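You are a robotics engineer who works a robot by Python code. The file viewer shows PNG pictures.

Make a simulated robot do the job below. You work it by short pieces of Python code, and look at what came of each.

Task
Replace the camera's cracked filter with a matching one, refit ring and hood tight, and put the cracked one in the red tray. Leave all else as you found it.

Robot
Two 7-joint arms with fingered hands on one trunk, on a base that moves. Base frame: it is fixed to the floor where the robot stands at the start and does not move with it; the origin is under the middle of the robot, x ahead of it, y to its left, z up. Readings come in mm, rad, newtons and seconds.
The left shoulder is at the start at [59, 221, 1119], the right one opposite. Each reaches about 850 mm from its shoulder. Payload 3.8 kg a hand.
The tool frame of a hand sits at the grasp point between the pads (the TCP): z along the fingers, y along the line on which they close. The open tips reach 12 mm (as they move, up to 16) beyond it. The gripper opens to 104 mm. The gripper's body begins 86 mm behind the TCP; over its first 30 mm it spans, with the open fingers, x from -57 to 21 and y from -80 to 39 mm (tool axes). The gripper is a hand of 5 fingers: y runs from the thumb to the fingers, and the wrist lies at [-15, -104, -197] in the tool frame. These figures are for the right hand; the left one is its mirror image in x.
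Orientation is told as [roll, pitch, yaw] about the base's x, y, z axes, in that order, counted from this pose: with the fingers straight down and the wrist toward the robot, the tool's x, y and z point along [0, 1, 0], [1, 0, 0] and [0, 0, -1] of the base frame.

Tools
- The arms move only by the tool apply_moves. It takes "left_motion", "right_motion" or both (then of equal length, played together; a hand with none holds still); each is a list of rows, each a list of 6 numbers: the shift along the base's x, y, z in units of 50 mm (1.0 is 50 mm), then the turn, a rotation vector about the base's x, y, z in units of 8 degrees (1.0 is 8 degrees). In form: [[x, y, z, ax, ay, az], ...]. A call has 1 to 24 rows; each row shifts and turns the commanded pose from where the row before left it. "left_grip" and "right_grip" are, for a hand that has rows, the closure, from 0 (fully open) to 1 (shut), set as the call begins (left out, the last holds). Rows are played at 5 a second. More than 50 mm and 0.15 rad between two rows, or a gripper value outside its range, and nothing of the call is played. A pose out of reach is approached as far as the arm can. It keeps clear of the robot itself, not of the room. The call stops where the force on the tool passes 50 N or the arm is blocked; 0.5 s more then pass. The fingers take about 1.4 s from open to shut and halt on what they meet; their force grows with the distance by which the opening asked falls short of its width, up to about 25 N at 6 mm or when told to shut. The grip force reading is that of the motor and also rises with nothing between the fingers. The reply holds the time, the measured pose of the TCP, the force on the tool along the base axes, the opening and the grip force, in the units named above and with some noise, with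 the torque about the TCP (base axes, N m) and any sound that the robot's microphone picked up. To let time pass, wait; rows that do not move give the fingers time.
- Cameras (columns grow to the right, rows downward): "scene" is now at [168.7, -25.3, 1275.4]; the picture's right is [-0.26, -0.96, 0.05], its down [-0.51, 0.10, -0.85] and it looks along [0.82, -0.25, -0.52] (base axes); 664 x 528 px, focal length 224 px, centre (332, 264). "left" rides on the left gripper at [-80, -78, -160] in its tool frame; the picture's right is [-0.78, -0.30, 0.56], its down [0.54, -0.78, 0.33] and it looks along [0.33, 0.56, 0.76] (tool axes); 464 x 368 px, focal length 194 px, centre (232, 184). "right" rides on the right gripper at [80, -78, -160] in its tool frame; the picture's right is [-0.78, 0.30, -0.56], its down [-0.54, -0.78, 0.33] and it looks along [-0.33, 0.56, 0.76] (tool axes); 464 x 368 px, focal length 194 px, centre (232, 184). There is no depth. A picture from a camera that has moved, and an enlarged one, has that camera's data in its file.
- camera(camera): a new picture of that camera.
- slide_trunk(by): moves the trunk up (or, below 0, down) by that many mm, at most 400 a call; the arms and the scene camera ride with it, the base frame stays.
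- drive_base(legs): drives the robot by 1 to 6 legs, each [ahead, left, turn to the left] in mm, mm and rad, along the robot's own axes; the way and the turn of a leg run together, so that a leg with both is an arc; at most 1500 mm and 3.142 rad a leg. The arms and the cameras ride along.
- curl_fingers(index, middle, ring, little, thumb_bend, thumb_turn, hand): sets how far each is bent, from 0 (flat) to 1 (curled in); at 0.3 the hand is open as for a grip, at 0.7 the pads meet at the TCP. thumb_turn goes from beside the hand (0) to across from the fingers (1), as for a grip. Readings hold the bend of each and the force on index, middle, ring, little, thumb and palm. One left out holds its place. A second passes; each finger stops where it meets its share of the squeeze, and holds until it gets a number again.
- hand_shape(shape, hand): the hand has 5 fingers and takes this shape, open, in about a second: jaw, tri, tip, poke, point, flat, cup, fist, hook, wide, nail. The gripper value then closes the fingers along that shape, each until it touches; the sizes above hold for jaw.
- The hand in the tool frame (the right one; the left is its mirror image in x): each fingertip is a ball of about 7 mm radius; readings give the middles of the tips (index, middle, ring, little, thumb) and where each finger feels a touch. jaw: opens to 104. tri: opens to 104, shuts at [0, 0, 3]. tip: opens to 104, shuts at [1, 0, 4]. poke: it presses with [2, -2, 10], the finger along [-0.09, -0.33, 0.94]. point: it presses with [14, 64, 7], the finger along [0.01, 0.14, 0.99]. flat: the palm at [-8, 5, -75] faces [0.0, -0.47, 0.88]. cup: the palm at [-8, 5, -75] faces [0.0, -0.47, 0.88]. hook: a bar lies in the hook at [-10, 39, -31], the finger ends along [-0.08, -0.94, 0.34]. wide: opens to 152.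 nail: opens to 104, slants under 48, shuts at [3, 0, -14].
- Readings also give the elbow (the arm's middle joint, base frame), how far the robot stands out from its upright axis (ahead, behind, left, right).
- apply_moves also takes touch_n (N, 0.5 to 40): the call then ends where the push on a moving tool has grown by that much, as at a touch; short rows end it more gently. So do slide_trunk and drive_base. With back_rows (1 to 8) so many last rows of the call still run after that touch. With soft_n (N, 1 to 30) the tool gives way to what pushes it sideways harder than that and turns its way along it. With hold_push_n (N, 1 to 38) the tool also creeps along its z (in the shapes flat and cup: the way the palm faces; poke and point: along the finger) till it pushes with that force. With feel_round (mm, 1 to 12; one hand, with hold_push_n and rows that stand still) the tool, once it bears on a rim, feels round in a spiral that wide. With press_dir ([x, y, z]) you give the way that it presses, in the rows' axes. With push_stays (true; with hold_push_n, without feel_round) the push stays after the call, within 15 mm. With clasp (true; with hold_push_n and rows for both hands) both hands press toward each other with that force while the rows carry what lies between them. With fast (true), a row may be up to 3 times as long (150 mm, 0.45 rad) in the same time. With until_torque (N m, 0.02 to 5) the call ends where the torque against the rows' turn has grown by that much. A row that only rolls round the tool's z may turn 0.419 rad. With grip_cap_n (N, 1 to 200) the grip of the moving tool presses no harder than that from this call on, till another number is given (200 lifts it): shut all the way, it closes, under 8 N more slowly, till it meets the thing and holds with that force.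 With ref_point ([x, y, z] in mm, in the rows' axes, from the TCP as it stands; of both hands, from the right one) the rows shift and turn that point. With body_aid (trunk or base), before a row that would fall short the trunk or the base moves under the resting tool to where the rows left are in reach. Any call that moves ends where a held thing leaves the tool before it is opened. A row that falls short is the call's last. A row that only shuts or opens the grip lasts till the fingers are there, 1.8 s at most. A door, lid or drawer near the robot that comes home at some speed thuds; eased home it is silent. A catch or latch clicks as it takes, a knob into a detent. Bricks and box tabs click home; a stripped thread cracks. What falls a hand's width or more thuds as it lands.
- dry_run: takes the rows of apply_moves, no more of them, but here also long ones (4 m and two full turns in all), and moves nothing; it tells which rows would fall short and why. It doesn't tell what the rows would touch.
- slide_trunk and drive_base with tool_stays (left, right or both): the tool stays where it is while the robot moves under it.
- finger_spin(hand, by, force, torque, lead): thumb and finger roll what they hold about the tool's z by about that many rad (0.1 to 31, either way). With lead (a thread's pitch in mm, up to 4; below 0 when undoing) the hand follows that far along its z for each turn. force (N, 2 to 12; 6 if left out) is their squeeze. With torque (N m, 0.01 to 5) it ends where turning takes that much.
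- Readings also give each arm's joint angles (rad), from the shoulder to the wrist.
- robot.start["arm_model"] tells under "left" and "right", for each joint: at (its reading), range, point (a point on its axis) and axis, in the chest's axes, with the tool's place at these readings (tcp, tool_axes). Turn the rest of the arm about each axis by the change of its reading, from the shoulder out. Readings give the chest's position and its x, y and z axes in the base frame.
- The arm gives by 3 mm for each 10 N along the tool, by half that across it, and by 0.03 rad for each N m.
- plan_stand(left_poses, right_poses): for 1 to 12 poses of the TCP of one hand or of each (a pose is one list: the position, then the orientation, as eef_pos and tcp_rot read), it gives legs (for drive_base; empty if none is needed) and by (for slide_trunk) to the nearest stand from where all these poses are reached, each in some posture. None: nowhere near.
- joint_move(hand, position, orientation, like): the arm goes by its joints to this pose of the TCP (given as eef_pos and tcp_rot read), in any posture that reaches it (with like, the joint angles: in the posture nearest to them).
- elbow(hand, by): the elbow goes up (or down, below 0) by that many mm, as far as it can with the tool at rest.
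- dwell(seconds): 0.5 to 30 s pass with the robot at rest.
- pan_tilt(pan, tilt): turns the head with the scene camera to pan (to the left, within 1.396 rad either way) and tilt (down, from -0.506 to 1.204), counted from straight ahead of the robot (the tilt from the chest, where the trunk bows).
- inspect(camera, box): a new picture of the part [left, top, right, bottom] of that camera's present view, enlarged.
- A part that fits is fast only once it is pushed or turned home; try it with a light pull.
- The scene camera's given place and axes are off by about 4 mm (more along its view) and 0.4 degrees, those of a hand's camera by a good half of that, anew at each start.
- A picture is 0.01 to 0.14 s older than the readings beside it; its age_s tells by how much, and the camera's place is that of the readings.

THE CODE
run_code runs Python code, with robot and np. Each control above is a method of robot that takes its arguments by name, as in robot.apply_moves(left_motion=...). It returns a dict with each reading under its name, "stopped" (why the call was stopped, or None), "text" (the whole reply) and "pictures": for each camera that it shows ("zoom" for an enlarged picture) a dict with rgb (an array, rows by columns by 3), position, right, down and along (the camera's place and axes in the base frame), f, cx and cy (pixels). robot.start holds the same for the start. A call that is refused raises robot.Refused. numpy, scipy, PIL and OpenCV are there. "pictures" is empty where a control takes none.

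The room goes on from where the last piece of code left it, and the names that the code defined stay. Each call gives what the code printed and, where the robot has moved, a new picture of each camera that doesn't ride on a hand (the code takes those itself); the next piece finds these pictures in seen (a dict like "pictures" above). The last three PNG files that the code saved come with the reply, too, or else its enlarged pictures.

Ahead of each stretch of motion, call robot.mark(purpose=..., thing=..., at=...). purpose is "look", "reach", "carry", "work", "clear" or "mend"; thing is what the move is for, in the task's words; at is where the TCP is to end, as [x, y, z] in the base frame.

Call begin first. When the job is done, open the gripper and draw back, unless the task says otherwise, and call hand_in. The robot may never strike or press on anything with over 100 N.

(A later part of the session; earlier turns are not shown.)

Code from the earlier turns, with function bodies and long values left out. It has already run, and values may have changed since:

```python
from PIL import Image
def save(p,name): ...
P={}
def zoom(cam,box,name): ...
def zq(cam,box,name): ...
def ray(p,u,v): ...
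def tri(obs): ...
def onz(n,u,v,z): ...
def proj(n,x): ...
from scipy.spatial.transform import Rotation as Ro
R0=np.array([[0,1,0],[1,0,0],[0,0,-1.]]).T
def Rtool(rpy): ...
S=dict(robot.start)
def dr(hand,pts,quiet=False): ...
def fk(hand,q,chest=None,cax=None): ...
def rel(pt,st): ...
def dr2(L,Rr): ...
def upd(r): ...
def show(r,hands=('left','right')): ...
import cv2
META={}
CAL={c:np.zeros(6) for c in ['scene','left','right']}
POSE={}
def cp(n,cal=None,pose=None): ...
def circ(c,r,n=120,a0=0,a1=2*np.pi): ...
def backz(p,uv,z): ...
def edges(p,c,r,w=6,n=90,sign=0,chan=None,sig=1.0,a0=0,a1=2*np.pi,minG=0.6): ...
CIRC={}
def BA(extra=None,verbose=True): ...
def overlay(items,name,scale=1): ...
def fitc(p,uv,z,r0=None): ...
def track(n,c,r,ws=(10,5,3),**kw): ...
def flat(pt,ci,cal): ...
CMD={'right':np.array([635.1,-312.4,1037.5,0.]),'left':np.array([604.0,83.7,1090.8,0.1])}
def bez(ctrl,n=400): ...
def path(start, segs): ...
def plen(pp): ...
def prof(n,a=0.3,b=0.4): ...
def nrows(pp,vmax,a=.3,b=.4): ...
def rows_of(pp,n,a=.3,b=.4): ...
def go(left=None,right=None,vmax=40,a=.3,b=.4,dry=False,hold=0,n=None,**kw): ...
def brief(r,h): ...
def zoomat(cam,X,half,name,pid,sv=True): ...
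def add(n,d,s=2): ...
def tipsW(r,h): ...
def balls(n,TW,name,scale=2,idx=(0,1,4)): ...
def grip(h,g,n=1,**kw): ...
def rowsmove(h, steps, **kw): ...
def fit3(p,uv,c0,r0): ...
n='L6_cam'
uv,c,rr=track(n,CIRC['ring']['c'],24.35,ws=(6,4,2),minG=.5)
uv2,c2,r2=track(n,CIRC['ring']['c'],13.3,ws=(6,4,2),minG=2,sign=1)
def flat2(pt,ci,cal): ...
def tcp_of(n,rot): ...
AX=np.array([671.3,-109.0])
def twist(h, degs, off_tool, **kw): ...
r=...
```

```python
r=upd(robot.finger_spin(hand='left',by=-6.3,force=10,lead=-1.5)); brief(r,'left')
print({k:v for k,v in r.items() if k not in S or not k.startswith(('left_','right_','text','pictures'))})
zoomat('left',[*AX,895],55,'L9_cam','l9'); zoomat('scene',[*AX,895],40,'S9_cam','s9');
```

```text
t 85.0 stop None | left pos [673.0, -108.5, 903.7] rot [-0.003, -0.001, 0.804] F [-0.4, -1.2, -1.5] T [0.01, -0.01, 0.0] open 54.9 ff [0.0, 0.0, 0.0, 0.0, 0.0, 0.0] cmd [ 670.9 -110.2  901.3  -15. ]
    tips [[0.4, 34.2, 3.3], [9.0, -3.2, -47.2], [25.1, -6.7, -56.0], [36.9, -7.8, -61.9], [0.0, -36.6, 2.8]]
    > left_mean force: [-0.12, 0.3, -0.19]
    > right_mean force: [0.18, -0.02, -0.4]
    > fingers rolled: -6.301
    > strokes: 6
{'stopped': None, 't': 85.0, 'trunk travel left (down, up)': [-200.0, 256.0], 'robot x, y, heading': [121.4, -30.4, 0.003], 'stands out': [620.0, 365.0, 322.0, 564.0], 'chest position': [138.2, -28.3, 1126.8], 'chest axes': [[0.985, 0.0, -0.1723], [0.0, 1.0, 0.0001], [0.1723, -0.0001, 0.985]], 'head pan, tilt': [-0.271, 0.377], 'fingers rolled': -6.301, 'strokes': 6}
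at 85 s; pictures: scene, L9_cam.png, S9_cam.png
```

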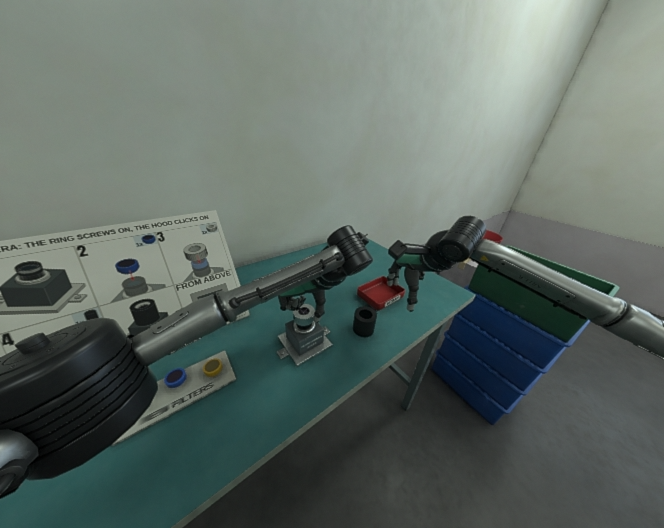

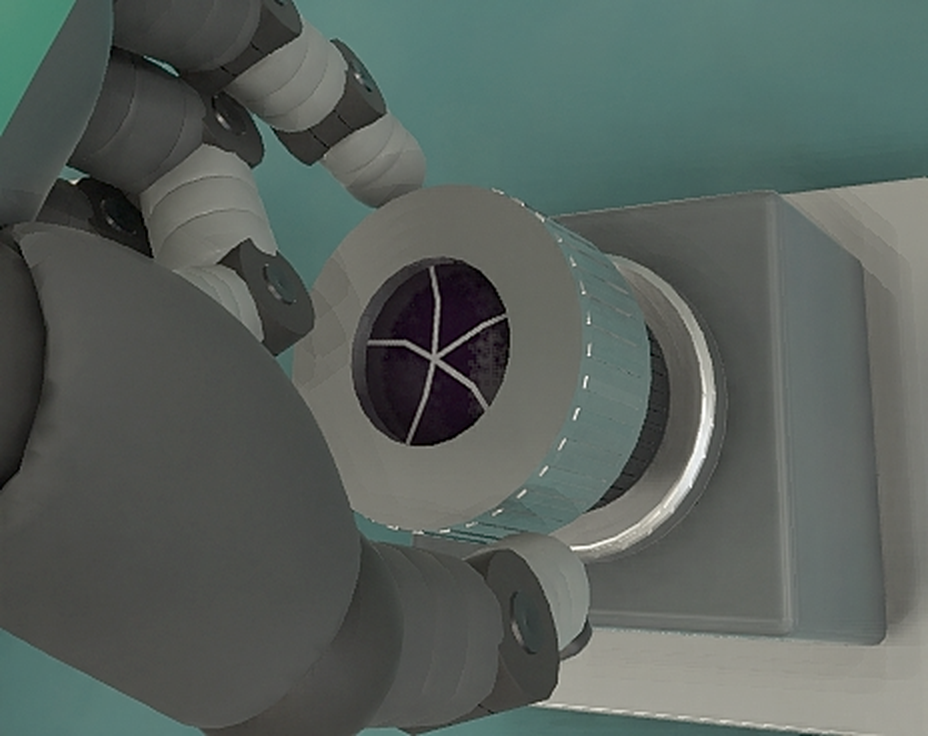

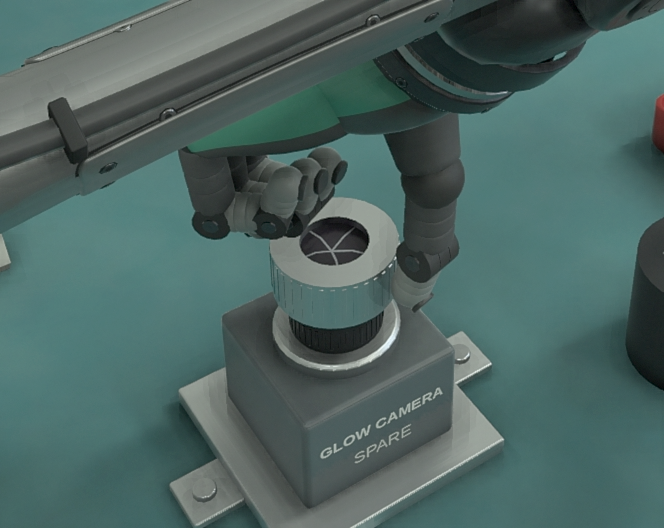

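```python
R9=dict(r); print(r['left_joint angles'], r['right_eef_pos'])
def ringz(n,z0,ref=None):
    p=cp(n); c=np.r_[AX,z0]
    # inner edge of the top face: radius 13.3
    for w in (7,4,2):
        uv=edges(p,c,13.27,w=w,minG=2,sign=1); x=fitc(p,uv,c[2],13.27); c[:2]=x[:2]
    # slide along the ray till it lies on the axis
    d=c-p['position']; t=((AX-p['position'][:2])@d[:2])/(d[:2]@d[:2]); X=p['position']+t*d
    return X,len(uv)
for n in ['S5_cam','S6_cam','S9_cam','L5_cam','L6_cam','L7_cam','L8_cam','L9_cam']:
    X,k=ringz(n,909); print(n,X.round(2),k)
def align(n,ref,box,refbox=None):
    # shift (px) of picture n against ref on a static patch
    a=P[ref]['rgb'].mean(2).astype(np.float32); b=P[n]['rgb'].mean(2).astype(np.float32)
    l,t,r_,bt=box; m=cv2.matchTemplate(b,a[t:bt,l:r_],cv2.TM_CCOEFF_NORMED); _,mx,_,loc=cv2.minMaxLoc(m); x,y=loc
    dx=(m[y,x+1]-m[y,x-1])/(2*(2*m[y,x]-m[y,x+1]-m[y,x-1])); dy=(m[y+1,x]-m[y-1,x])/(2*(2*m[y,x]-m[y+1,x]-m[y-1,x]))
    return np.array([x+dx-l,y+dy-t]),mx
for n in ['S6_cam','S7_cam','S9_cam']:
    print(n,P[n]['f'],'body',align(n,'S5_cam',(170,350,500,490)),'ring bottom',align(n,'S5_cam',(325,285,385,316)))
```

```text
[1.52, -0.129, -1.337, 1.162, 0.639, -1.969, 1.874] [664.7, -350.6, 924.5]
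S5_cam [ 671.3  -108.99  908.46] 90
S6_cam [ 671.3  -109.01  908.28] 90
S9_cam [ 671.3  -108.99  909.24] 85
L5_cam [ 671.3  -109.    908.43] 90
L6_cam [ 671.31 -109.05  908.54] 90
L7_cam [ 671.35 -109.27  905.2 ] 90
L8_cam [ 671.7  -109.72  907.54] 90
L9_cam [ 672.65 -108.95  906.69] 90
Traceback (most recent call last):
  File "code28", line 20, in <module>
    print(n,P[n]['f'],'body',align(n,'S5_cam',(170,350,500,490)),'ring bottom',align(n,'S5_cam',(325,285,385,316)))
                             ~~~~~^^^^^^^^^^^^^^^^^^^^^^^^^^^^^^
  File "code28", line 17, in align
    dx=(m[y,x+1]-m[y,x-1])/(2*(2*m[y,x]-m[y,x+1]-m[y,x-1])); dy=(m[y+1,x]-m[y-1,x])/(2*(2*m[y,x]-m[y+1,x]-m[y-1,x]))
                                                                 ~^^^^^^^
IndexError: index 389 is out of bounds for axis 0 with size 389
at 85 s; pictures: none, as the robot has not moved
```

```python
def rise(n,ref='S5_cam'):
    b,m1=align(n,ref,(230,370,460,470)); a,m2=align(n,ref,(295,288,385,318))
    p=cp(ref); k=(proj(p,np.r_[AX[0]-24,AX[1],889])-proj(p,np.r_[AX[0]-24,AX[1],888]))[1]
    return round(float((a-b)[1]/k),2),(a-b).round(2),round(m1,2),round(m2,2)
for n in ['S6_cam','S7_cam','S9_cam']: print(n,P[n]['f'],P['S5_cam']['f'],rise(n))
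def ringrel(n,z0=909):
    # ring top (inner edge) against the static barrel/flange in the same picture: re-register the camera on the body
    p=cp(n); c=np.r_[AX,z0]
    for w in (7,4,2):
        uv=edges(p,c,13.27,w=w,minG=2,sign=1); x=fitc(p,uv,c[2],13.27); c[:2]=x[:2]
    b,_=align(n,'S5_cam',(230,370,460,470))
    return proj(p,c)-b
c0=ringrel('S5_cam') if False else None
p=cp('S5_cam'); k=(proj(p,np.r_[AX,909])-proj(p,np.r_[AX,908]))[1]; c0=proj(p,CIRC['ringi']['c'])
for n in ['S6_cam','S9_cam']: print(n,((ringrel(n)-c0)/k).round(2))
```

```text
S6_cam 1337.1 1337.1 (-0.11, array([0.14, 0.22], dtype=float32), 0.95, 1.0)
S7_cam 1337.1 1337.1 (-0.17, array([0.17, 0.31], dtype=float32), 0.93, 0.9)
S9_cam 1337.1 1337.1 (1.06, array([ 0.24, -1.99], dtype=float32), 0.94, 0.98)
S6_cam [-0.02 -0.18]
S9_cam [0.07 1.16]
at 85 s; pictures: none, as the robot has not moved
```

```python
# nominal camera mounts in the tool frame, from the start readings
MOUNT={}
for h,nm in (('left','left0'),('right','right0')):
    Rt=Rtool(robot.start[h+'_tcp_rot']); p=P[nm]; A=Rt.T@np.array([p['right'],p['down'],p['along']]).T
    MOUNT[h]=A; print(A.T.round(4))
Am=(MOUNT['right']+np.diag([-1,1,1])@MOUNT['left']@np.diag([-1,1,1]))/2; U,_,Vt=np.linalg.svd(Am); Am=U@Vt
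MOUNT={'right':Am,'left':np.diag([-1,1,1])@Am@np.diag([-1,1,1])}
FLIP=np.diag([1,-1,-1.])  # 'up' tool frame: x, -y, -z so that z is up
def ct(n):
    # camera in a tool-fixed frame U: axes like the base at yaw 0 (X=tool y, Y=tool x, Z=-tool z), origin TCP
    h=META[n][0]; A=R0@MOUNT[h]; e=CAL[h]; pos=R0@np.array([80 if h=='right' else -80,-78,-160.])+A@e[:3]; A=A@Ro.from_rotvec(e[3:]).as_matrix(); p=P[n]
    return dict(position=pos,right=A[:,0],down=A[:,1],along=A[:,2],f=p['f'],cx=p['cx'],cy=p['cy'],rgb=p['rgb'])
def intool(n,c0,r0,ws=(9,5,3,2),fixz=False,**kw):
    p=ct(n); c=np.array(c0,float)
    for i,w in enumerate(ws):
        uv=edges(p,c,r0,w=w,**kw)
        if i==0 or fixz: c[:2]=fitc(p,uv,c[2],r0)[:2]
        else: c=fit3(p,uv,c,r0)
    return c,uv
for n,z in [('L6_cam',-37),('L7_cam',7),('L8_cam',7),('L9_cam',7)]:
    c,uv=intool(n,[2,0,z],13.25,minG=2,sign=1); c2,_=intool(n,[2,0,z],13.25,minG=2,sign=1,fixz=True); print(n,c.round(2),c2.round(2),len(uv))
print(tcp_of('L9_cam',R9['left_tcp_rot']))
for y in (-90,-105,-120,60,70):
    d=y-46; k=int(abs(d)//15)+1
    rr=robot.dry_run(left_motion=[[0,0,0,0,0,d/k/8]]*k); print(y,rr['text'].split('\n')[0])
```

```text
[[-0.7765 -0.2952  0.5567]
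 [ 0.5346 -0.7762  0.3341]
 [ 0.3336  0.5571  0.7606]]
[[-0.7769  0.2959 -0.5558]
 [-0.534  -0.7774  0.3324]
 [-0.3337  0.555   0.7619]]
L6_cam [  2.06  -0.79 -36.61] [  2.22  -0.63 -37.  ] 90
L7_cam [1.12 0.93 7.67] [1.47 1.29 7.  ] 89
L8_cam [ 0.94 -0.08  7.66] [1.29 0.26 7.  ] 90
L9_cam [-2.71 -0.67  6.17] [-3.12 -1.11  7.  ] 90
(array([ 674.26497695, -109.04068545,  903.93880047]), array([0., 0., 0.]))
-90 every row is in reach
-105 every row is in reach
-120 every row is in reach
60 every row is in reach
70 every row is in reach
at 85 s; pictures: scene
```

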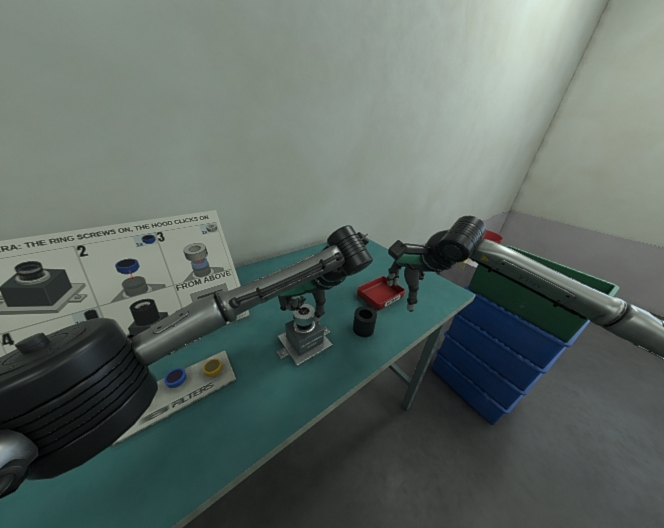

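```python
add('L7_cam',dict(boltr=(745,162),crack=(439,372)))
add('L8_cam',dict(boltr=(826,173),BR=(604,149)))
add('S9_cam',dict(BL=(178,391),FR=(504,438),boltl=(204,488)),1)
for n in ['L7_cam','L8_cam']:
    uv,c,rr=track(n,CIRC['ringi']['c'],13.3,ws=(8,4,2),minG=2,sign=1); CIRC['ringi']['obs'][n]=uv
CIRC['ring9']=dict(c=CIRC['ringi']['c']+[0,0,1.2],r=13.27,obs={})
for n in ['L9_cam','S9_cam']:
    uv,c,rr=track(n,CIRC['ring9']['c'],13.3,ws=(9,4,2),minG=2,sign=1); CIRC['ring9']['obs'][n]=uv; print(n,c,rr,len(uv))
def flat3(pt,ci,cal): return np.r_[flat2(pt,ci,cal),(ci['ring9']-ci['ringi']-[0,0,1.25,0])/[.15,.15,.2,.03]]
BA(flat3)
for n,z in [('L6_cam',-37),('L7_cam',7),('L8_cam',7),('L9_cam',7)]:
    c,uv=intool(n,[1,0,z],CIRC['ringi']['r'],minG=2,sign=1); print(n,c.round(2),len(uv))
print(tcp_of('L9_cam',R9['left_tcp_rot']))
```

```text
L9_cam [ 672.73797674 -111.03166884  909.64268191] 13.291141575520413 90
S9_cam [ 670.86757591 -108.95074492  909.64268191] 13.182712892413415 85
cost 88.0 2410
scene [-0.3  1.6  7.7] [-0.26 -0.14  0.04]
left [-1.1  0.1 -0.6] [ 0.15 -0.06 -0.11]
right [ 0.5 -0.7  1. ] [-0.05 -0.01  0.26]
FL [608.2 -81.  809.1] [0.7 0.6 1.4]
FR [ 644.6 -173.3  809. ] [0.7 0.7 1.4]
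BL [700.2 -44.5 809. ] [0.8 0.6 1.4]
BR [ 736.8 -137.   809. ] [0.9 0.7 1.4]
crack [ 671.8 -107.3  903.7] [0.7 0.6 1.3]
boltl [650.  -51.1 808. ] [0.7 0.6 1.5]
boltr [ 694.7 -166.6  808. ] [0.8 0.7 1.5]
matBL [613.8 265.4 807.1] [1.5 1.4 2.1]
matBR [686.3  79.5 807.1] [1.6 0.9 2.1]
matFR [607.5  48.1 807.1] [1.3 0.8 2.1]
boardTR [ 935.2   81.6 1066.8] [15.   2.2  4.7]
hood [ 672.4 -108.8  915.4   29.4] [0.7 0.6 1.3 0.1]
g [593.4 217.2 825.6  14.5] [1.1 1.  1.7 0.1]
b [629.6 163.4 825.6  14.4] [1.1 0.9 1.7 0.1]
y [637.1  95.1 825.6  14.4] [1.  0.7 1.7 0.1]
ring [ 672.4 -108.9  907.1   24.5] [0.7 0.6 1.3 0.1]
ringi [ 672.4 -108.9  907.    13.3] [0.6 0.6 1.3 0. ]
ring9 [ 672.4 -108.9  908.2   13.3] [0.6 0.6 1.3 0.1]
L6_cam [  3.31   0.62 -38.25] 90
L7_cam [2.34 2.36 6.41] 89
L8_cam [2.15 1.32 6.41] 90
L9_cam [-1.51  0.74  4.89] 90
(array([ 674.26497695, -109.04068545,  903.93880047]), array([-0.12710722,  0.28462796, -0.13143347]))
at 85 s; pictures: none, as the robot has not moved
```

```python
AX=np.array([672.4,-108.9])
CMD['left']=np.array([674.0,-108.5,903.8,46.07])
def roll(h,degs,shift0=(0,0,0),shift1=(0,0,0),**kw):
    # pure rolls; small shifts ride in the slow rows at the start and at the end
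    st=[[0.,0.,0.,d] for d in degs]
    i0=[i for i in range(len(degs)) if all(abs(d)<=8.3 for d in degs[:i+1])]
    i1=[i for i in range(len(degs)) if all(abs(d)<=8.3 for d in degs[i:])]
    for idx,sh in ((i0,shift0),(i1,shift1)):
        for i in idx:
            for k in range(3): st[i][k]+=sh[k]/len(idx)
    return rowsmove(h,st,**kw)
def scaled(prof_,tot): a=np.array(prof_,float); return list(a*tot/a.sum())
BACK=[2,8,18,23,23,23,23,20,12,6,2]; FWD=[1,3,8,14,18,20,20,20,18,16,12,7,3]
robot.mark(purpose='work',thing='ring',at=[*AX,904])
r=roll('left',scaled(BACK,-105-CMD['left'][3]),shift1=np.r_[AX,902.5]-CMD['left'][:3],left_grip=0.43); brief(r,'left'); print(r['left_joint angles'])
zoomat('left',[*AX,897],55,'L10','l10',sv=False); c,_=intool('L10',[0,0,6],13.3,minG=2,sign=1); print('ring in hand',c.round(2))
if not r['stopped'] and np.linalg.norm(c[:2])<3.5:
    r=roll('left',scaled(FWD,160),shift1=(0,0,2.0),left_grip=1.0,grip_cap_n=12); brief(r,'left')
    zoomat('left',[*AX,897],55,'L11','l11'); zoomat('scene',[*AX,895],40,'S11','s11'); print(rise('S11'))
    c,_=intool('L11',[0,0,5],13.3,minG=2,sign=1); print('ring in hand',c.round(2))
```

```text
t 87.7 stop None | left pos [672.0, -108.9, 902.3] rot [-0.003, 0.0, -1.826] F [-0.9, 0.6, -0.3] T [0.01, -0.01, -0.02] open 59.6 ff [0.0, 0.0, 0.0, 0.1, 0.0, 0.0] cmd [ 672.4 -108.9  902.5 -105. ]
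    tips [[1.0, 35.9, 3.3], [9.0, -3.2, -47.2], [25.1, -6.7, -56.0], [36.9, -7.8, -61.9], [-0.2, -37.5, 2.6]]
    > left joints allow a turn about the tool's z of: [0.349, -3.142]
[1.529, 0.131, -1.234, 0.99, 1.777, -1.368, -1.047]
ring in hand [-0.85  1.95  6.39]
t 90.7 stop None | left pos [672.2, -108.7, 903.7] rot [-0.001, -0.003, 0.967] F [3.8, -1.8, -1.1] T [-0.04, 0.02, -0.03] open 42.6 ff [11.6, 0.0, 0.0, 0.0, 10.2, 0.1] cmd [ 672.4 -108.9  904.5   55. ]
    tips [[0.0, 27.9, 4.1], [9.4, -2.1, -58.4], [24.2, -5.0, -65.2], [37.2, -7.1, -69.9], [-0.8, -29.2, 3.0]]
    > left_touch: [[0.9, 24.3, 3.9], -, -, -, [-2.1, -24.4, 2.5]]
    > left joints allow a turn about the tool's z of: [3.142, -0.349]
(1.86, array([ 0.73, -3.51], dtype=float32), 0.93, 0.97)
ring in hand [-0.95  0.62  6.2 ]
at 91 s; pictures: scene, L11.png, S11.png
```

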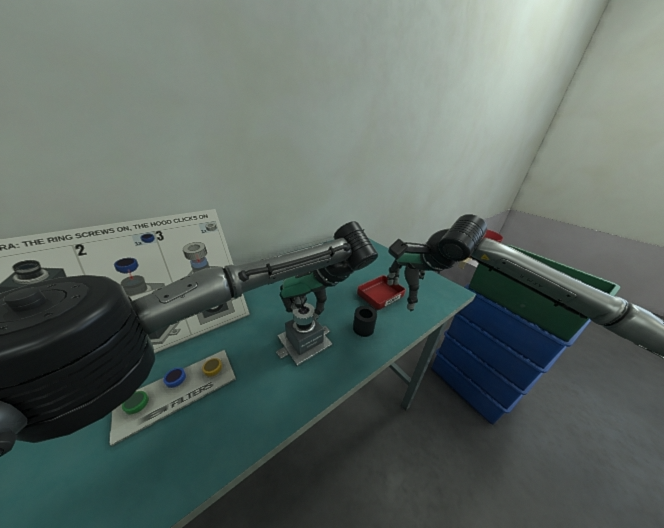

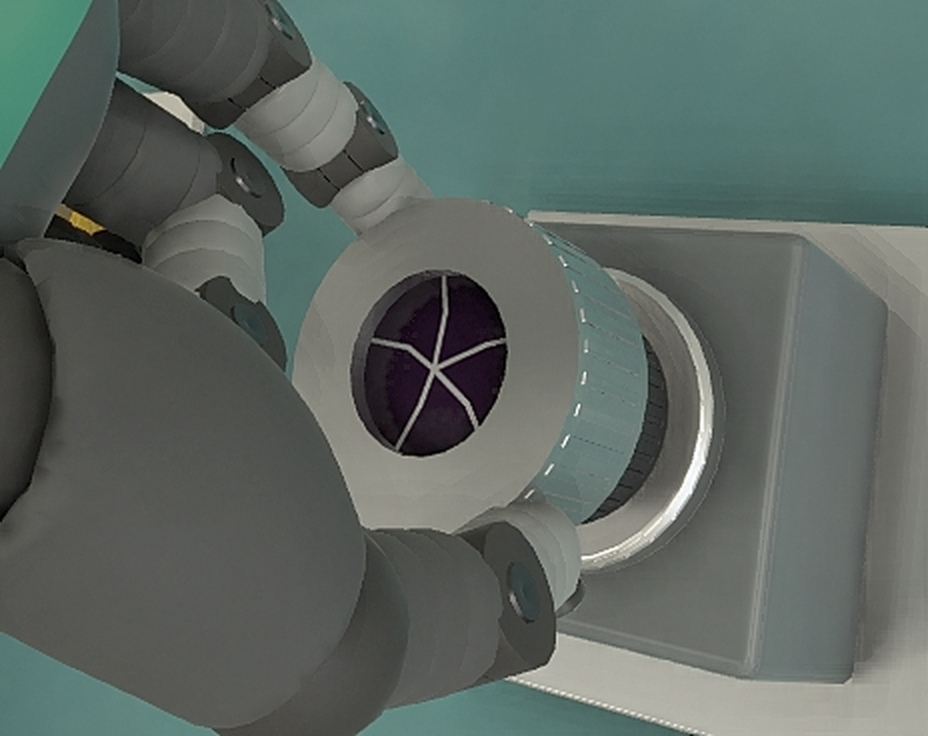

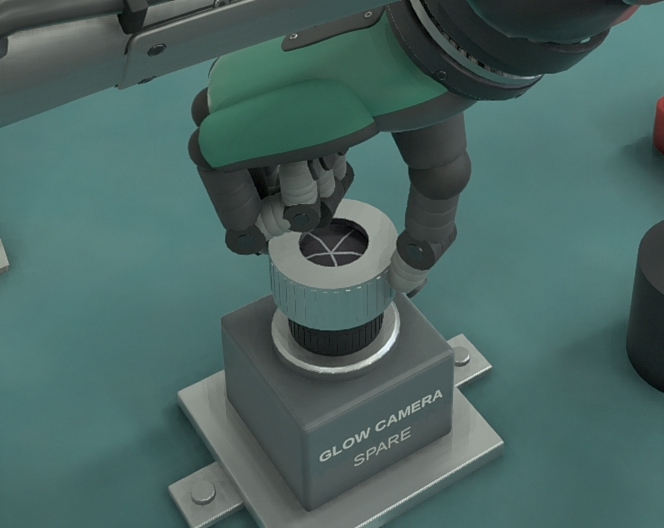

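```python
RISE=[1.86]; k=12
def undo_stroke():
    global k
    z=902.5+RISE[-1]-1.1
    r=roll('left',scaled(BACK,-105-CMD['left'][3]),shift1=np.r_[AX,z]-CMD['left'][:3],left_grip=0.43)
    if r['stopped']: brief(r,'left'); return None
    r=roll('left',scaled(FWD,160),shift1=(0,0,3.0),left_grip=1.0,grip_cap_n=12); brief(r,'left')
    zoomat('left',[*AX,897],55,f'L{k}',f'l{k}',sv=False); zoomat('scene',[*AX,895],40,f'S{k}',f's{k}',sv=False); q=rise(f'S{k}'); 
    c,_=intool(f'L{k}',[0,0,5],13.3,minG=2,sign=1); print('rise',q,'ring in hand',c.round(2)); RISE.append(q[0]); k+=1
    return r
def pic(n,name=None,s=None):
    p=P[n]; im=Image.fromarray(np.clip(255*(p['rgb']/255.)**0.7,0,255).astype(np.uint8)); s=s or (1 if META[n][0]=='scene' else 2)
    im.resize((im.width*s,im.height*s),Image.LANCZOS).save(name or n+'.png')
for i in range(2):
    r=undo_stroke()
    if r is None or r['stopped'] or not (0.3<RISE[-1]-RISE[-2]<1.3): break
pic(f'L{k-1}'); pic(f'S{k-1}',s=2)
```

```text
t 96.8 stop None | left pos [672.6, -107.4, 905.0] rot [-0.008, -0.001, 0.966] F [3.6, -1.8, -3.0] T [-0.03, 0.0, -0.02] open 42.3 ff [11.4, 0.1, 0.1, 0.0, 10.1, 0.1] cmd [ 672.4 -108.9  906.3   55. ]
    tips [[0.2, 27.5, 4.2], [9.0, -1.5, -58.4], [25.1, -5.6, -64.6], [37.4, -4.4, -71.2], [-1.9, -30.5, 3.0]]
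    > left_touch: [[1.0, 24.4, 3.6], -, -, -, [-2.6, -24.4, 2.7]]
    > left joints allow a turn about the tool's z of: [3.142, -0.349]
rise (1.98, array([ 0.3 , -3.74], dtype=float32), 0.95, 0.97) ring in hand [-1.17  0.52  5.53]
at 97 s; pictures: scene, L12.png, S12.png
```

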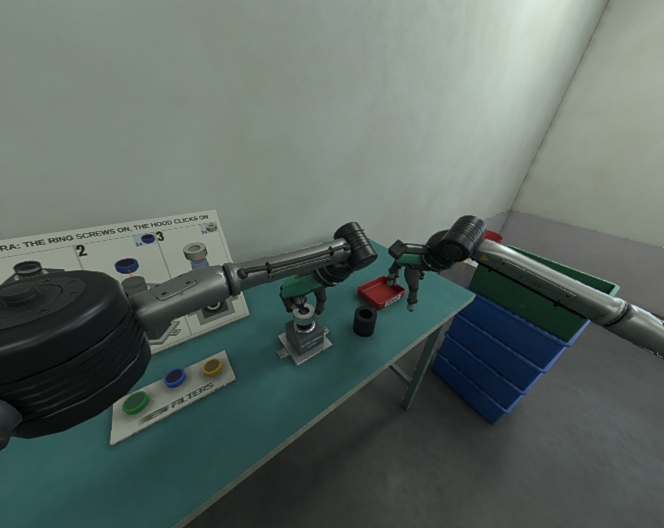

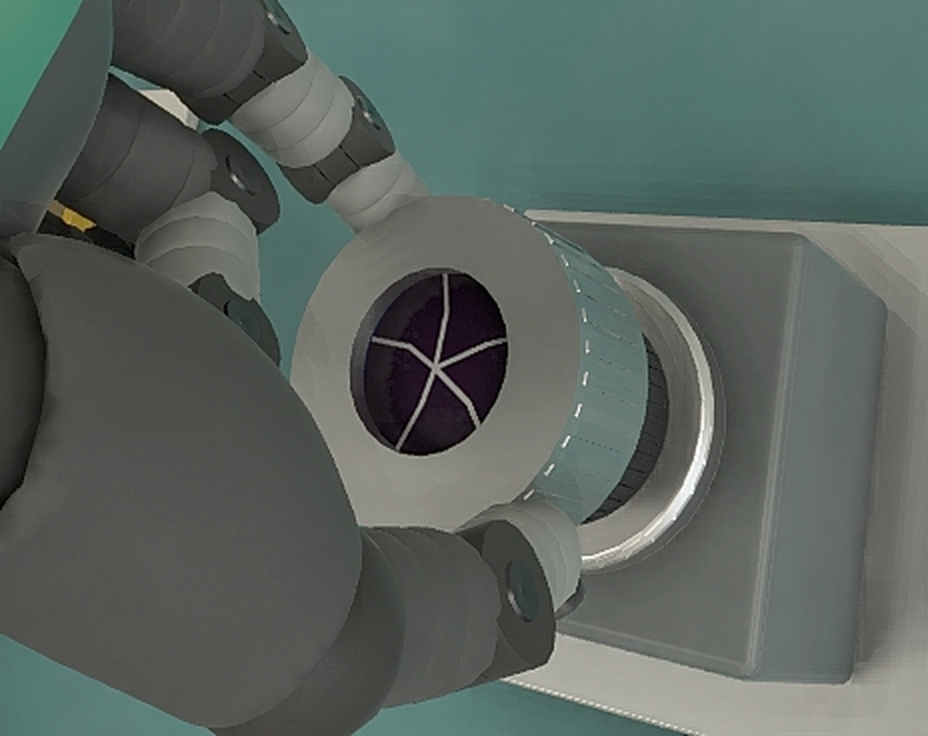

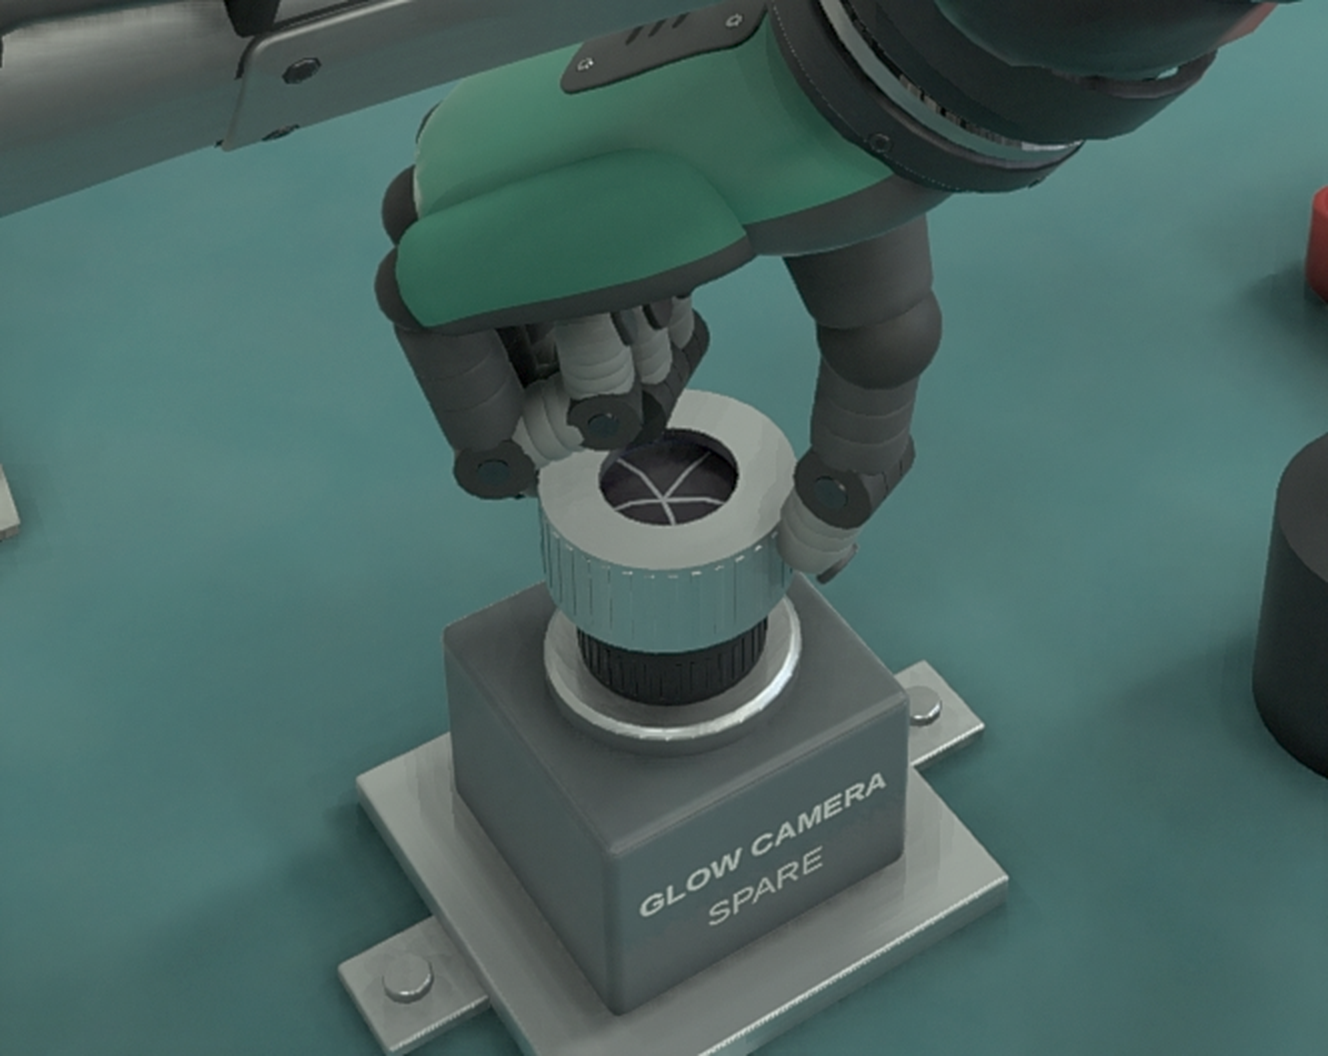

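```python
for i in range(3):
    r=undo_stroke()
    if r is None or r['stopped'] or RISE[-1]-RISE[-2]>1.4 or r['left_contact_force'][2]>-1.3: break
pic(f'L{k-1}'); pic(f'S{k-1}',s=2); print(RISE)
```

```text
t 102.8 stop None | left pos [673.6, -109.2, 904.9] rot [0.0, -0.004, 0.964] F [4.7, -2.5, -2.4] T [-0.01, 0.01, -0.07] open 41.7 ff [11.8, 0.1, 0.0, 0.0, 11.7, 0.0] cmd [ 672.4 -108.9  906.4   55. ]
    tips [[-1.1, 28.1, 3.2], [8.2, -1.7, -58.1], [24.9, -4.9, -64.5], [37.2, -5.6, -70.9], [-1.5, -29.5, 4.1]]
    > left_touch: [[-0.4, 23.4, 3.6], -, -, -, [-1.4, -25.2, 3.1]]
    > left joints allow a turn about the tool's z of: [3.142, -0.349]
rise (2.37, array([ 0.15, -4.46], dtype=float32), 0.95, 0.97) ring in hand [-1.32  1.22  5.49]
t 108.6 stop None | left pos [672.2, -109.9, 905.9] rot [-0.001, 0.0, 0.968] F [2.6, 2.7, -4.0] T [-0.01, 0.02, -0.06] open 40.4 ff [12.4, 0.0, 0.0, 0.0, 10.1, 0.1] cmd [ 672.4 -108.9  906.8   55. ]
    tips [[-2.0, 27.7, 4.7], [8.2, -2.6, -58.6], [24.7, -5.4, -65.2], [36.5, -6.4, -70.3], [-0.2, -29.1, 3.3]]
    > left_touch: [[-0.1, 23.8, 3.9], -, -, -, [0.6, -23.9, 2.8]]
    > left joints allow a turn about the tool's z of: [3.142, -0.349]
rise (2.33, array([ 0.06, -4.39], dtype=float32), 0.92, 0.97) ring in hand [-0.9   0.52  6.09]
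t 114.8 stop None | left pos [673.6, -108.3, 905.3] rot [-0.006, -0.003, 0.959] F [3.5, -2.5, -2.9] T [0.04, -0.02, -0.01] open 42.2 ff [11.4, 0.1, 0.0, 0.0, 10.0, 0.0] cmd [ 672.4 -108.9  906.7   55. ]
    tips [[0.8, 27.8, 4.3], [8.0, -2.9, -58.8], [25.4, -5.7, -65.1], [37.1, -5.6, -69.7], [-0.6, -28.9, 2.9]]
    > left_touch: [[1.0, 24.6, 4.2], -, -, -, [-1.0, -24.1, 3.3]]
    > left joints allow a turn about the tool's z of: [3.142, -0.349]
rise (2.75, array([ 0.37, -5.19], dtype=float32), 0.93, 0.96) ring in hand [-1.27  0.84  6.48]
[1.86, 1.98, 2.37, 2.33, 2.75]
at 115 s; pictures: scene, L15.png, S15.png
```

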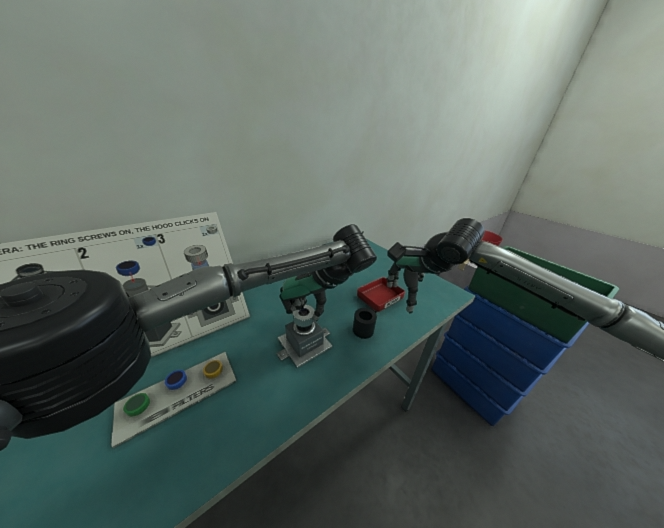

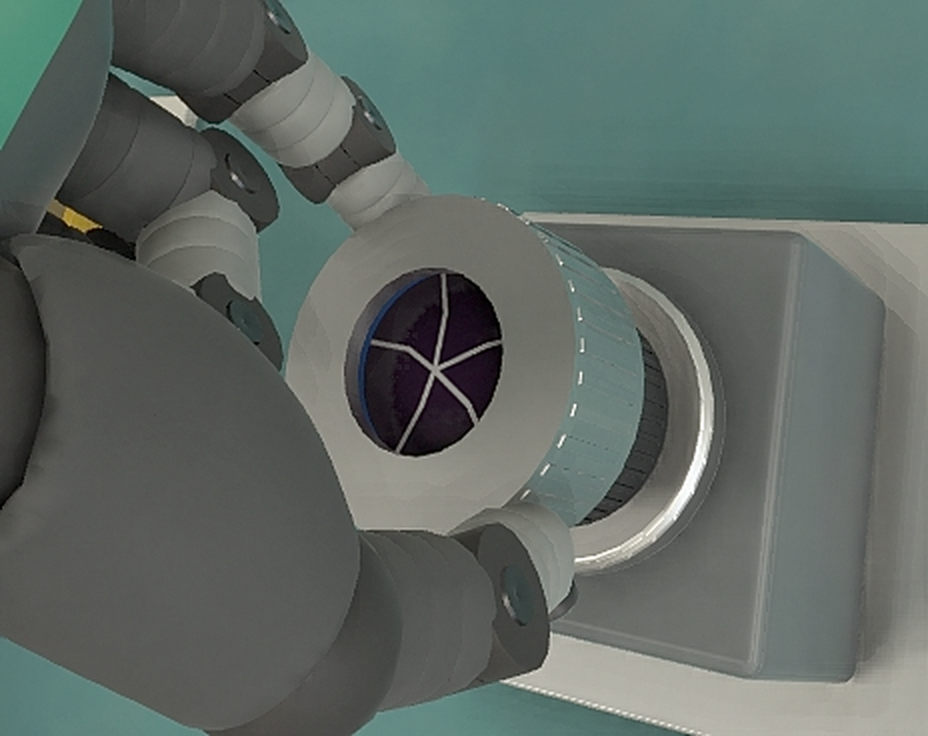

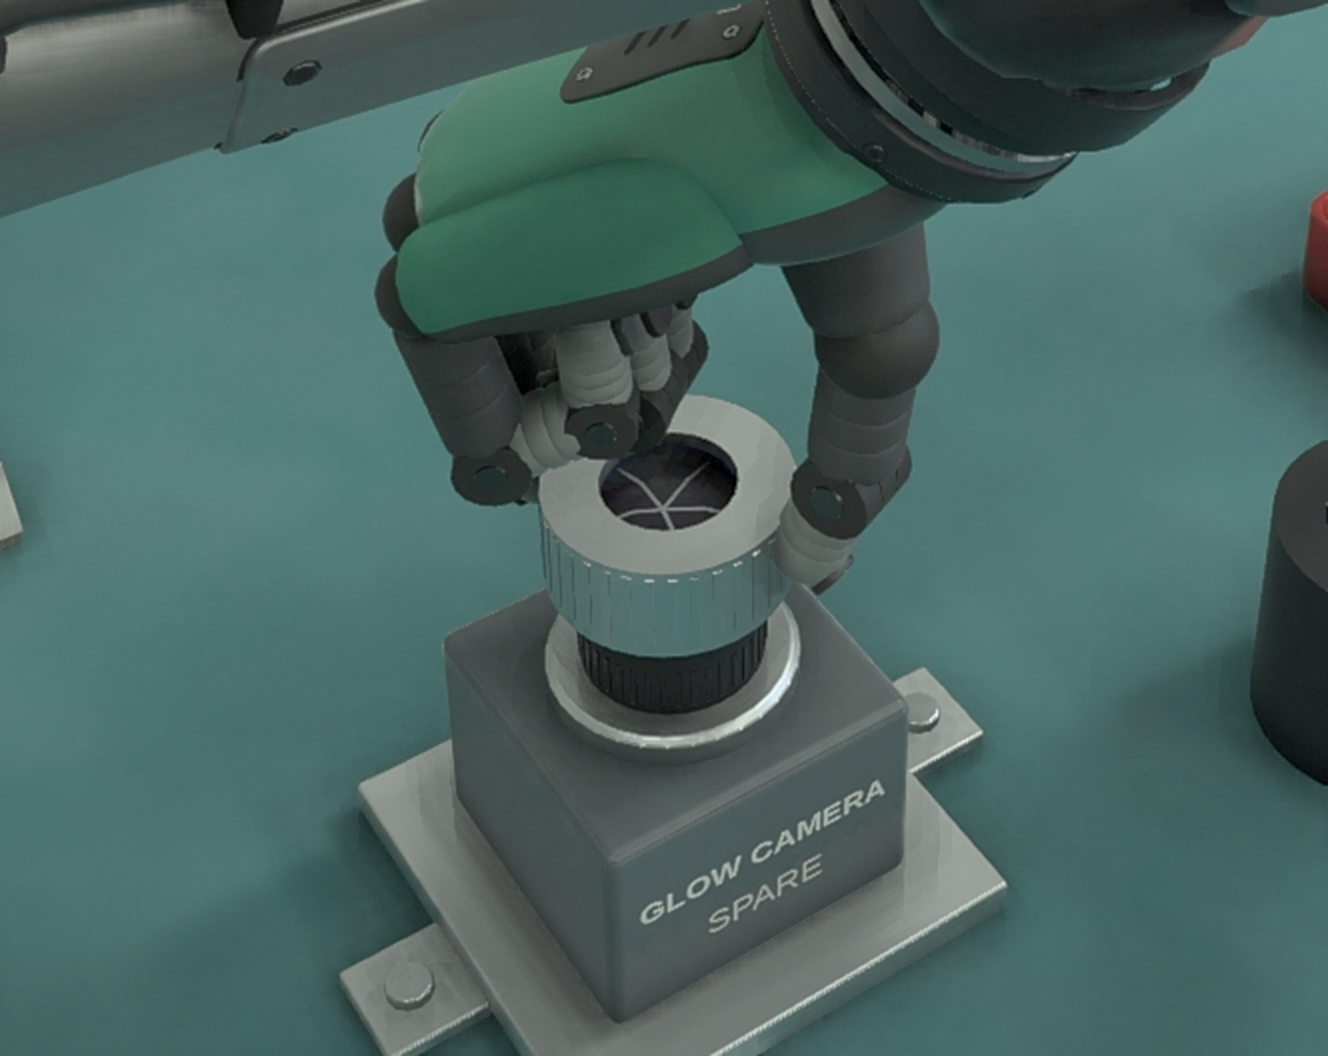

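```python
def relrise(n,ref='L11'):
    p=ct(n); c,uv=intool(n,[-1,0.7,6],13.3,minG=2,sign=1,fixz=True)
    b,m=align(n,ref,(200,165,240,205)); ck=np.array([217.,184.])+b
    b2,m2=align(n,ref,(370,105,450,200)); 
    # ring centre against the crack centre and against the body's corner, in px
    u=proj(p,c); kk=proj(p,c+[0,0,1])-u
    return round(float((u-ck)@kk/(kk@kk)),2), round(float((u-b2)@kk/(kk@kk)),2),round(m,2),round(m2,2)
for i in range(11,16): print(i,P[f'L{i}']['f'],relrise(f'L{i}'))
```

```text
11 659.4 (2.41, -126.54, 1.0, 1.0)
12 665.2 (2.75, -125.36, 0.91, 0.97)
13 665.2 (3.2, -124.53, 0.95, 0.99)
14 659.4 (3.5, -126.18, 0.98, 0.97)
15 665.2 (3.89, -124.46, 0.9, 0.98)
at 115 s; pictures: none, as the robot has not moved
```

```python
RR=[2.41,2.75,3.2,3.5,3.89]
for i in range(4):
    r=undo_stroke()
    if r is None or r['stopped']: break
    RR.append(relrise(f'L{k-1}')[0]); print('rel',RR[-1])
    if RR[-1]-RR[-2]>0.8 or RR[-1]-RR[-2]<0.1 or r['left_contact_force'][2]>-1.3: break
pic(f'L{k-1}'); pic(f'S{k-1}',s=2); print(RISE,RR)
```

```text
t 121.3 stop None | left pos [673.9, -109.7, 905.8] rot [-0.006, -0.002, 0.964] F [4.0, -2.4, -4.3] T [-0.04, 0.0, -0.03] open 41.1 ff [11.8, 0.0, 0.0, 0.0, 10.6, 0.1] cmd [ 672.4 -108.9  907.2   55. ]
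    tips [[0.5, 28.3, 4.0], [7.8, -1.9, -58.1], [25.1, -4.7, -65.6], [37.2, -5.0, -70.7], [-1.7, -29.4, 3.9]]
    > left_touch: [[0.6, 24.3, 4.6], -, -, -, [-1.8, -24.2, 3.4]]
    > left joints allow a turn about the tool's z of: [3.142, -0.349]
rise (2.95, array([ 0.14, -5.55], dtype=float32), 0.93, 0.96) ring in hand [-1.11  0.59  6.04]
rel 4.26
t 128.0 stop None | left pos [672.5, -109.3, 905.4] rot [-0.01, -0.002, 0.965] F [4.1, -1.1, -4.2] T [-0.03, -0.01, -0.04] open 41.7 ff [12.2, 0.1, 0.0, 0.0, 10.0, 0.0] cmd [ 672.4 -108.9  907.4   55. ]
    tips [[-0.9, 27.5, 3.1], [8.1, -3.2, -57.9], [25.5, -3.6, -64.9], [36.6, -6.0, -69.8], [-0.8, -28.7, 2.3]]
    > left_touch: [[-1.3, 24.5, 3.5], -, -, -, [-2.6, -24.0, 2.8]]
    > left joints allow a turn about the tool's z of: [3.142, -0.349]
rise (3.19, array([ 0.31, -6.02], dtype=float32), 0.94, 0.96) ring in hand [-0.91  0.69  6.28]
rel 4.55
t 134.5 stop None | left pos [672.5, -109.0, 906.6] rot [-0.005, 0.001, 0.962] F [0.0, -0.4, -0.6] T [0.0, 0.01, 0.02] open 40.4 ff [11.3, 0.1, 0.1, 0.0, 11.5, 0.0] cmd [ 672.4 -108.9  907.6   55. ]
    tips [[-0.7, 27.4, 4.9], [8.2, -2.8, -58.0], [25.4, -4.3, -66.2], [36.6, -4.9, -70.0], [-0.8, -29.6, 2.9]]
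    > left_touch: [[-1.2, 22.8, 3.6], -, -, -, [-1.4, -23.6, 3.3]]
    > left joints allow a turn about the tool's z of: [3.142, -0.349]
rise (4.36, array([ 0.14, -8.22], dtype=float32), 0.93, 0.95) ring in hand [-0.92  1.01  6.46]
rel 7.81
[1.86, 1.98, 2.37, 2.33, 2.75, 2.95, 3.19, 4.36] [2.41, 2.75, 3.2, 3.5, 3.89, 4.26, 4.55, 7.81]
at 135 s; pictures: scene, L18.png, S18.png
```

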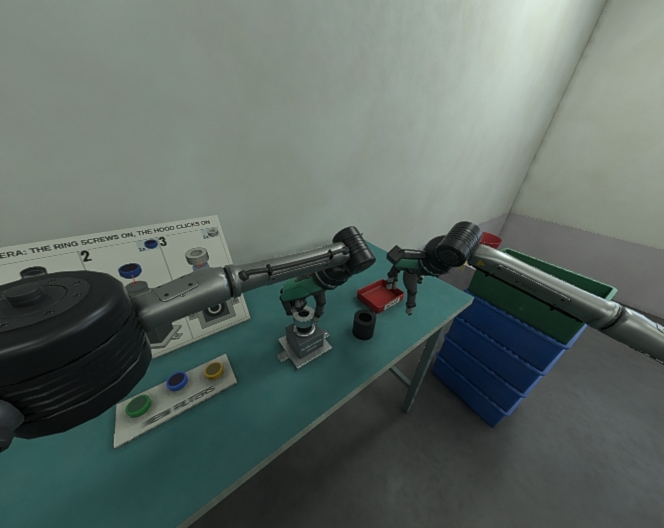

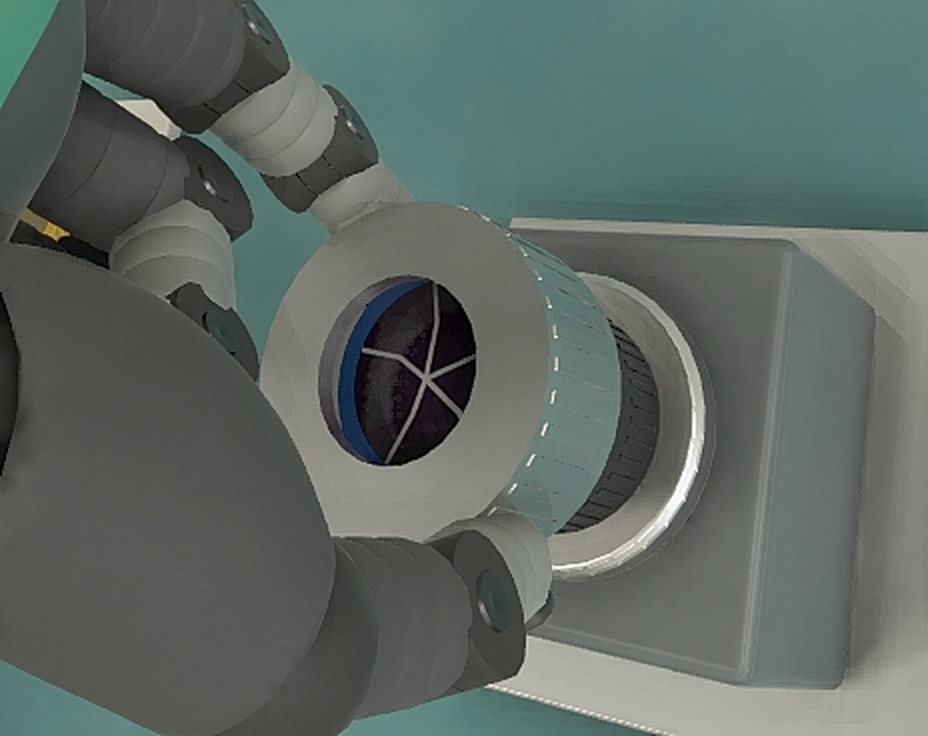

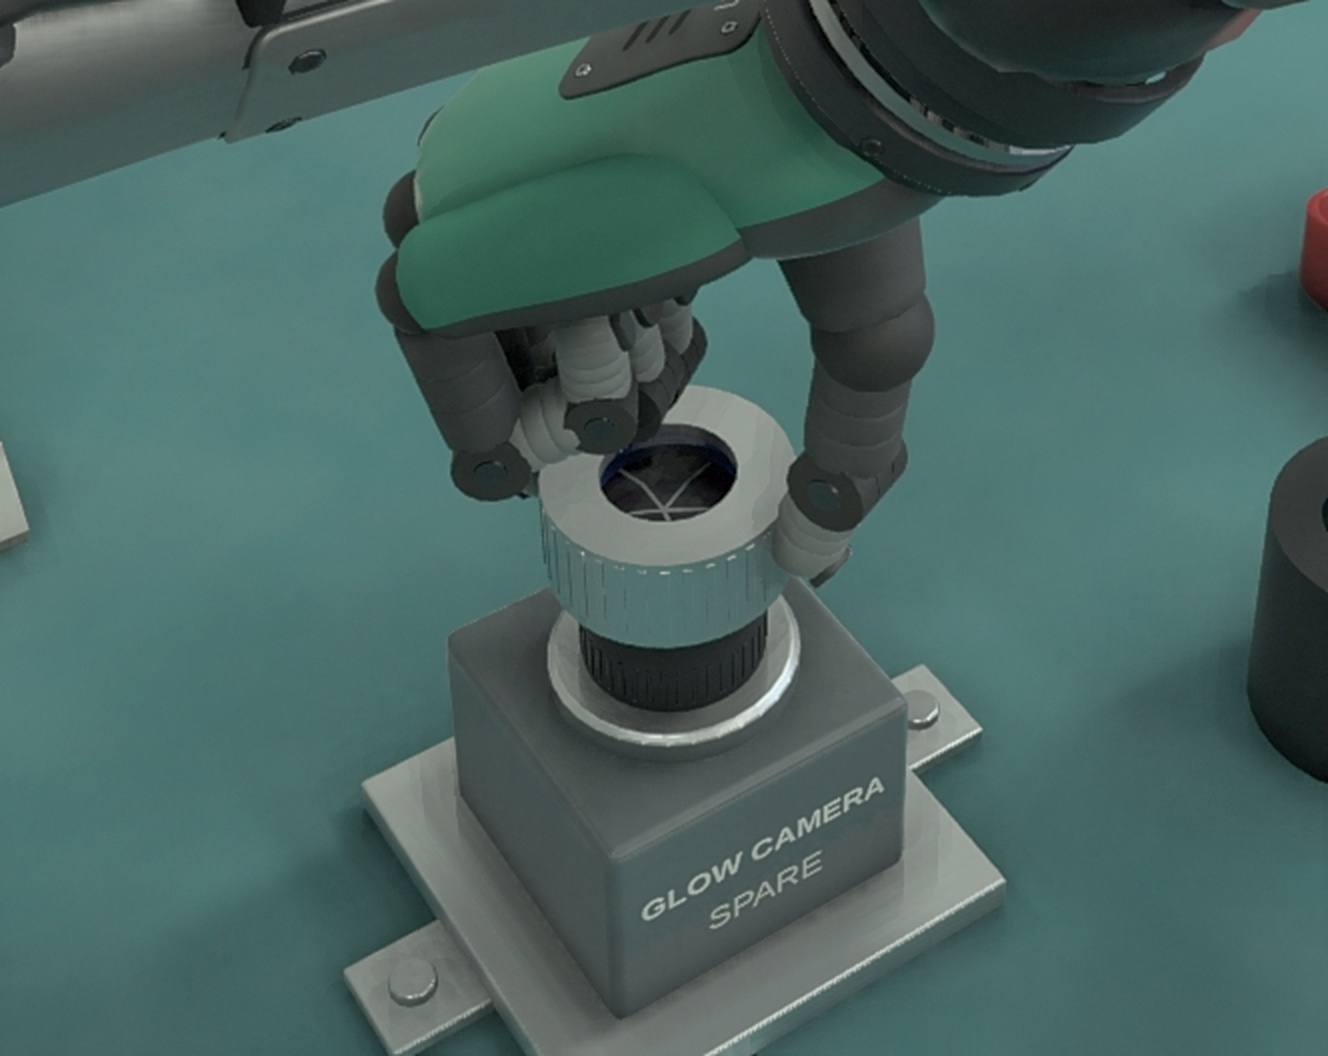

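```python
RINGOFF=CMD['left'].copy()
robot.mark(purpose='carry',thing='ring',at=[500,400,940])
r=rowsmove('left',[[0,0,d,0] for d in [3,6,9,8,4]]); brief(r,'left')
zoomat('left',[*AX,905],70,'L19','l19'); zoomat('scene',[*AX,900],40,'S19','s19',sv=False); pic('S19',s=2)
c,_=intool('L19',[-1,1,6],13.3,minG=2,sign=1); print('ring in hand',c.round(2))
P['scene1']=seen['scene']; META['scene1']=('scene','sx')
p=cp('scene0'); bl=backz(p,[[83,351]],803)[0]; br=backz(p,[[260,290]],803)[0]; print(bl,br)
nrm=np.cross(br-bl,[0,0,1]); nrm/=np.linalg.norm(nrm); print(nrm)
# the top right corner lies square above the bottom right one
o,d=ray(p,233,198); u=(br-bl)/np.linalg.norm(br-bl); t=((br-o)@u)/(d@u); print('top right',o+t*d)
o,d=ray(p,30,223); t=((bl-o)@u)/(d@u); print('top left',o+t*d)
```

```text
t 135.9 stop None | left pos [671.8, -108.7, 938.5] rot [-0.002, -0.001, 0.962] F [-0.2, 0.4, -0.3] T [-0.02, 0.05, -0.01] open 40.4 ff [11.4, 0.1, 0.1, 0.0, 11.3, 0.0] cmd [ 672.4 -108.9  937.6   55. ]
    tips [[-1.1, 27.6, 4.3], [8.2, -2.8, -58.0], [25.4, -4.3, -66.2], [36.6, -4.9, -70.0], [-0.8, -29.6, 2.9]]
    > left_touch: [[-1.1, 22.4, 4.2], -, -, -, [-0.8, -24.1, 3.0]]
    > left joints allow a turn about the tool's z of: [3.142, -0.349]
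ring in hand [-0.79  1.27  6.02]
[644.91072644 421.72535009 803.        ] [793.91962273  29.08949945 803.        ]
[-0.93493588 -0.35481672  0.        ]
top right [ 920.59041818   77.16222484 1071.16277764]
top left [ 786.77950593  475.56584941 1064.40920963]
at 136 s; pictures: scene, L19.png, S19.png
```

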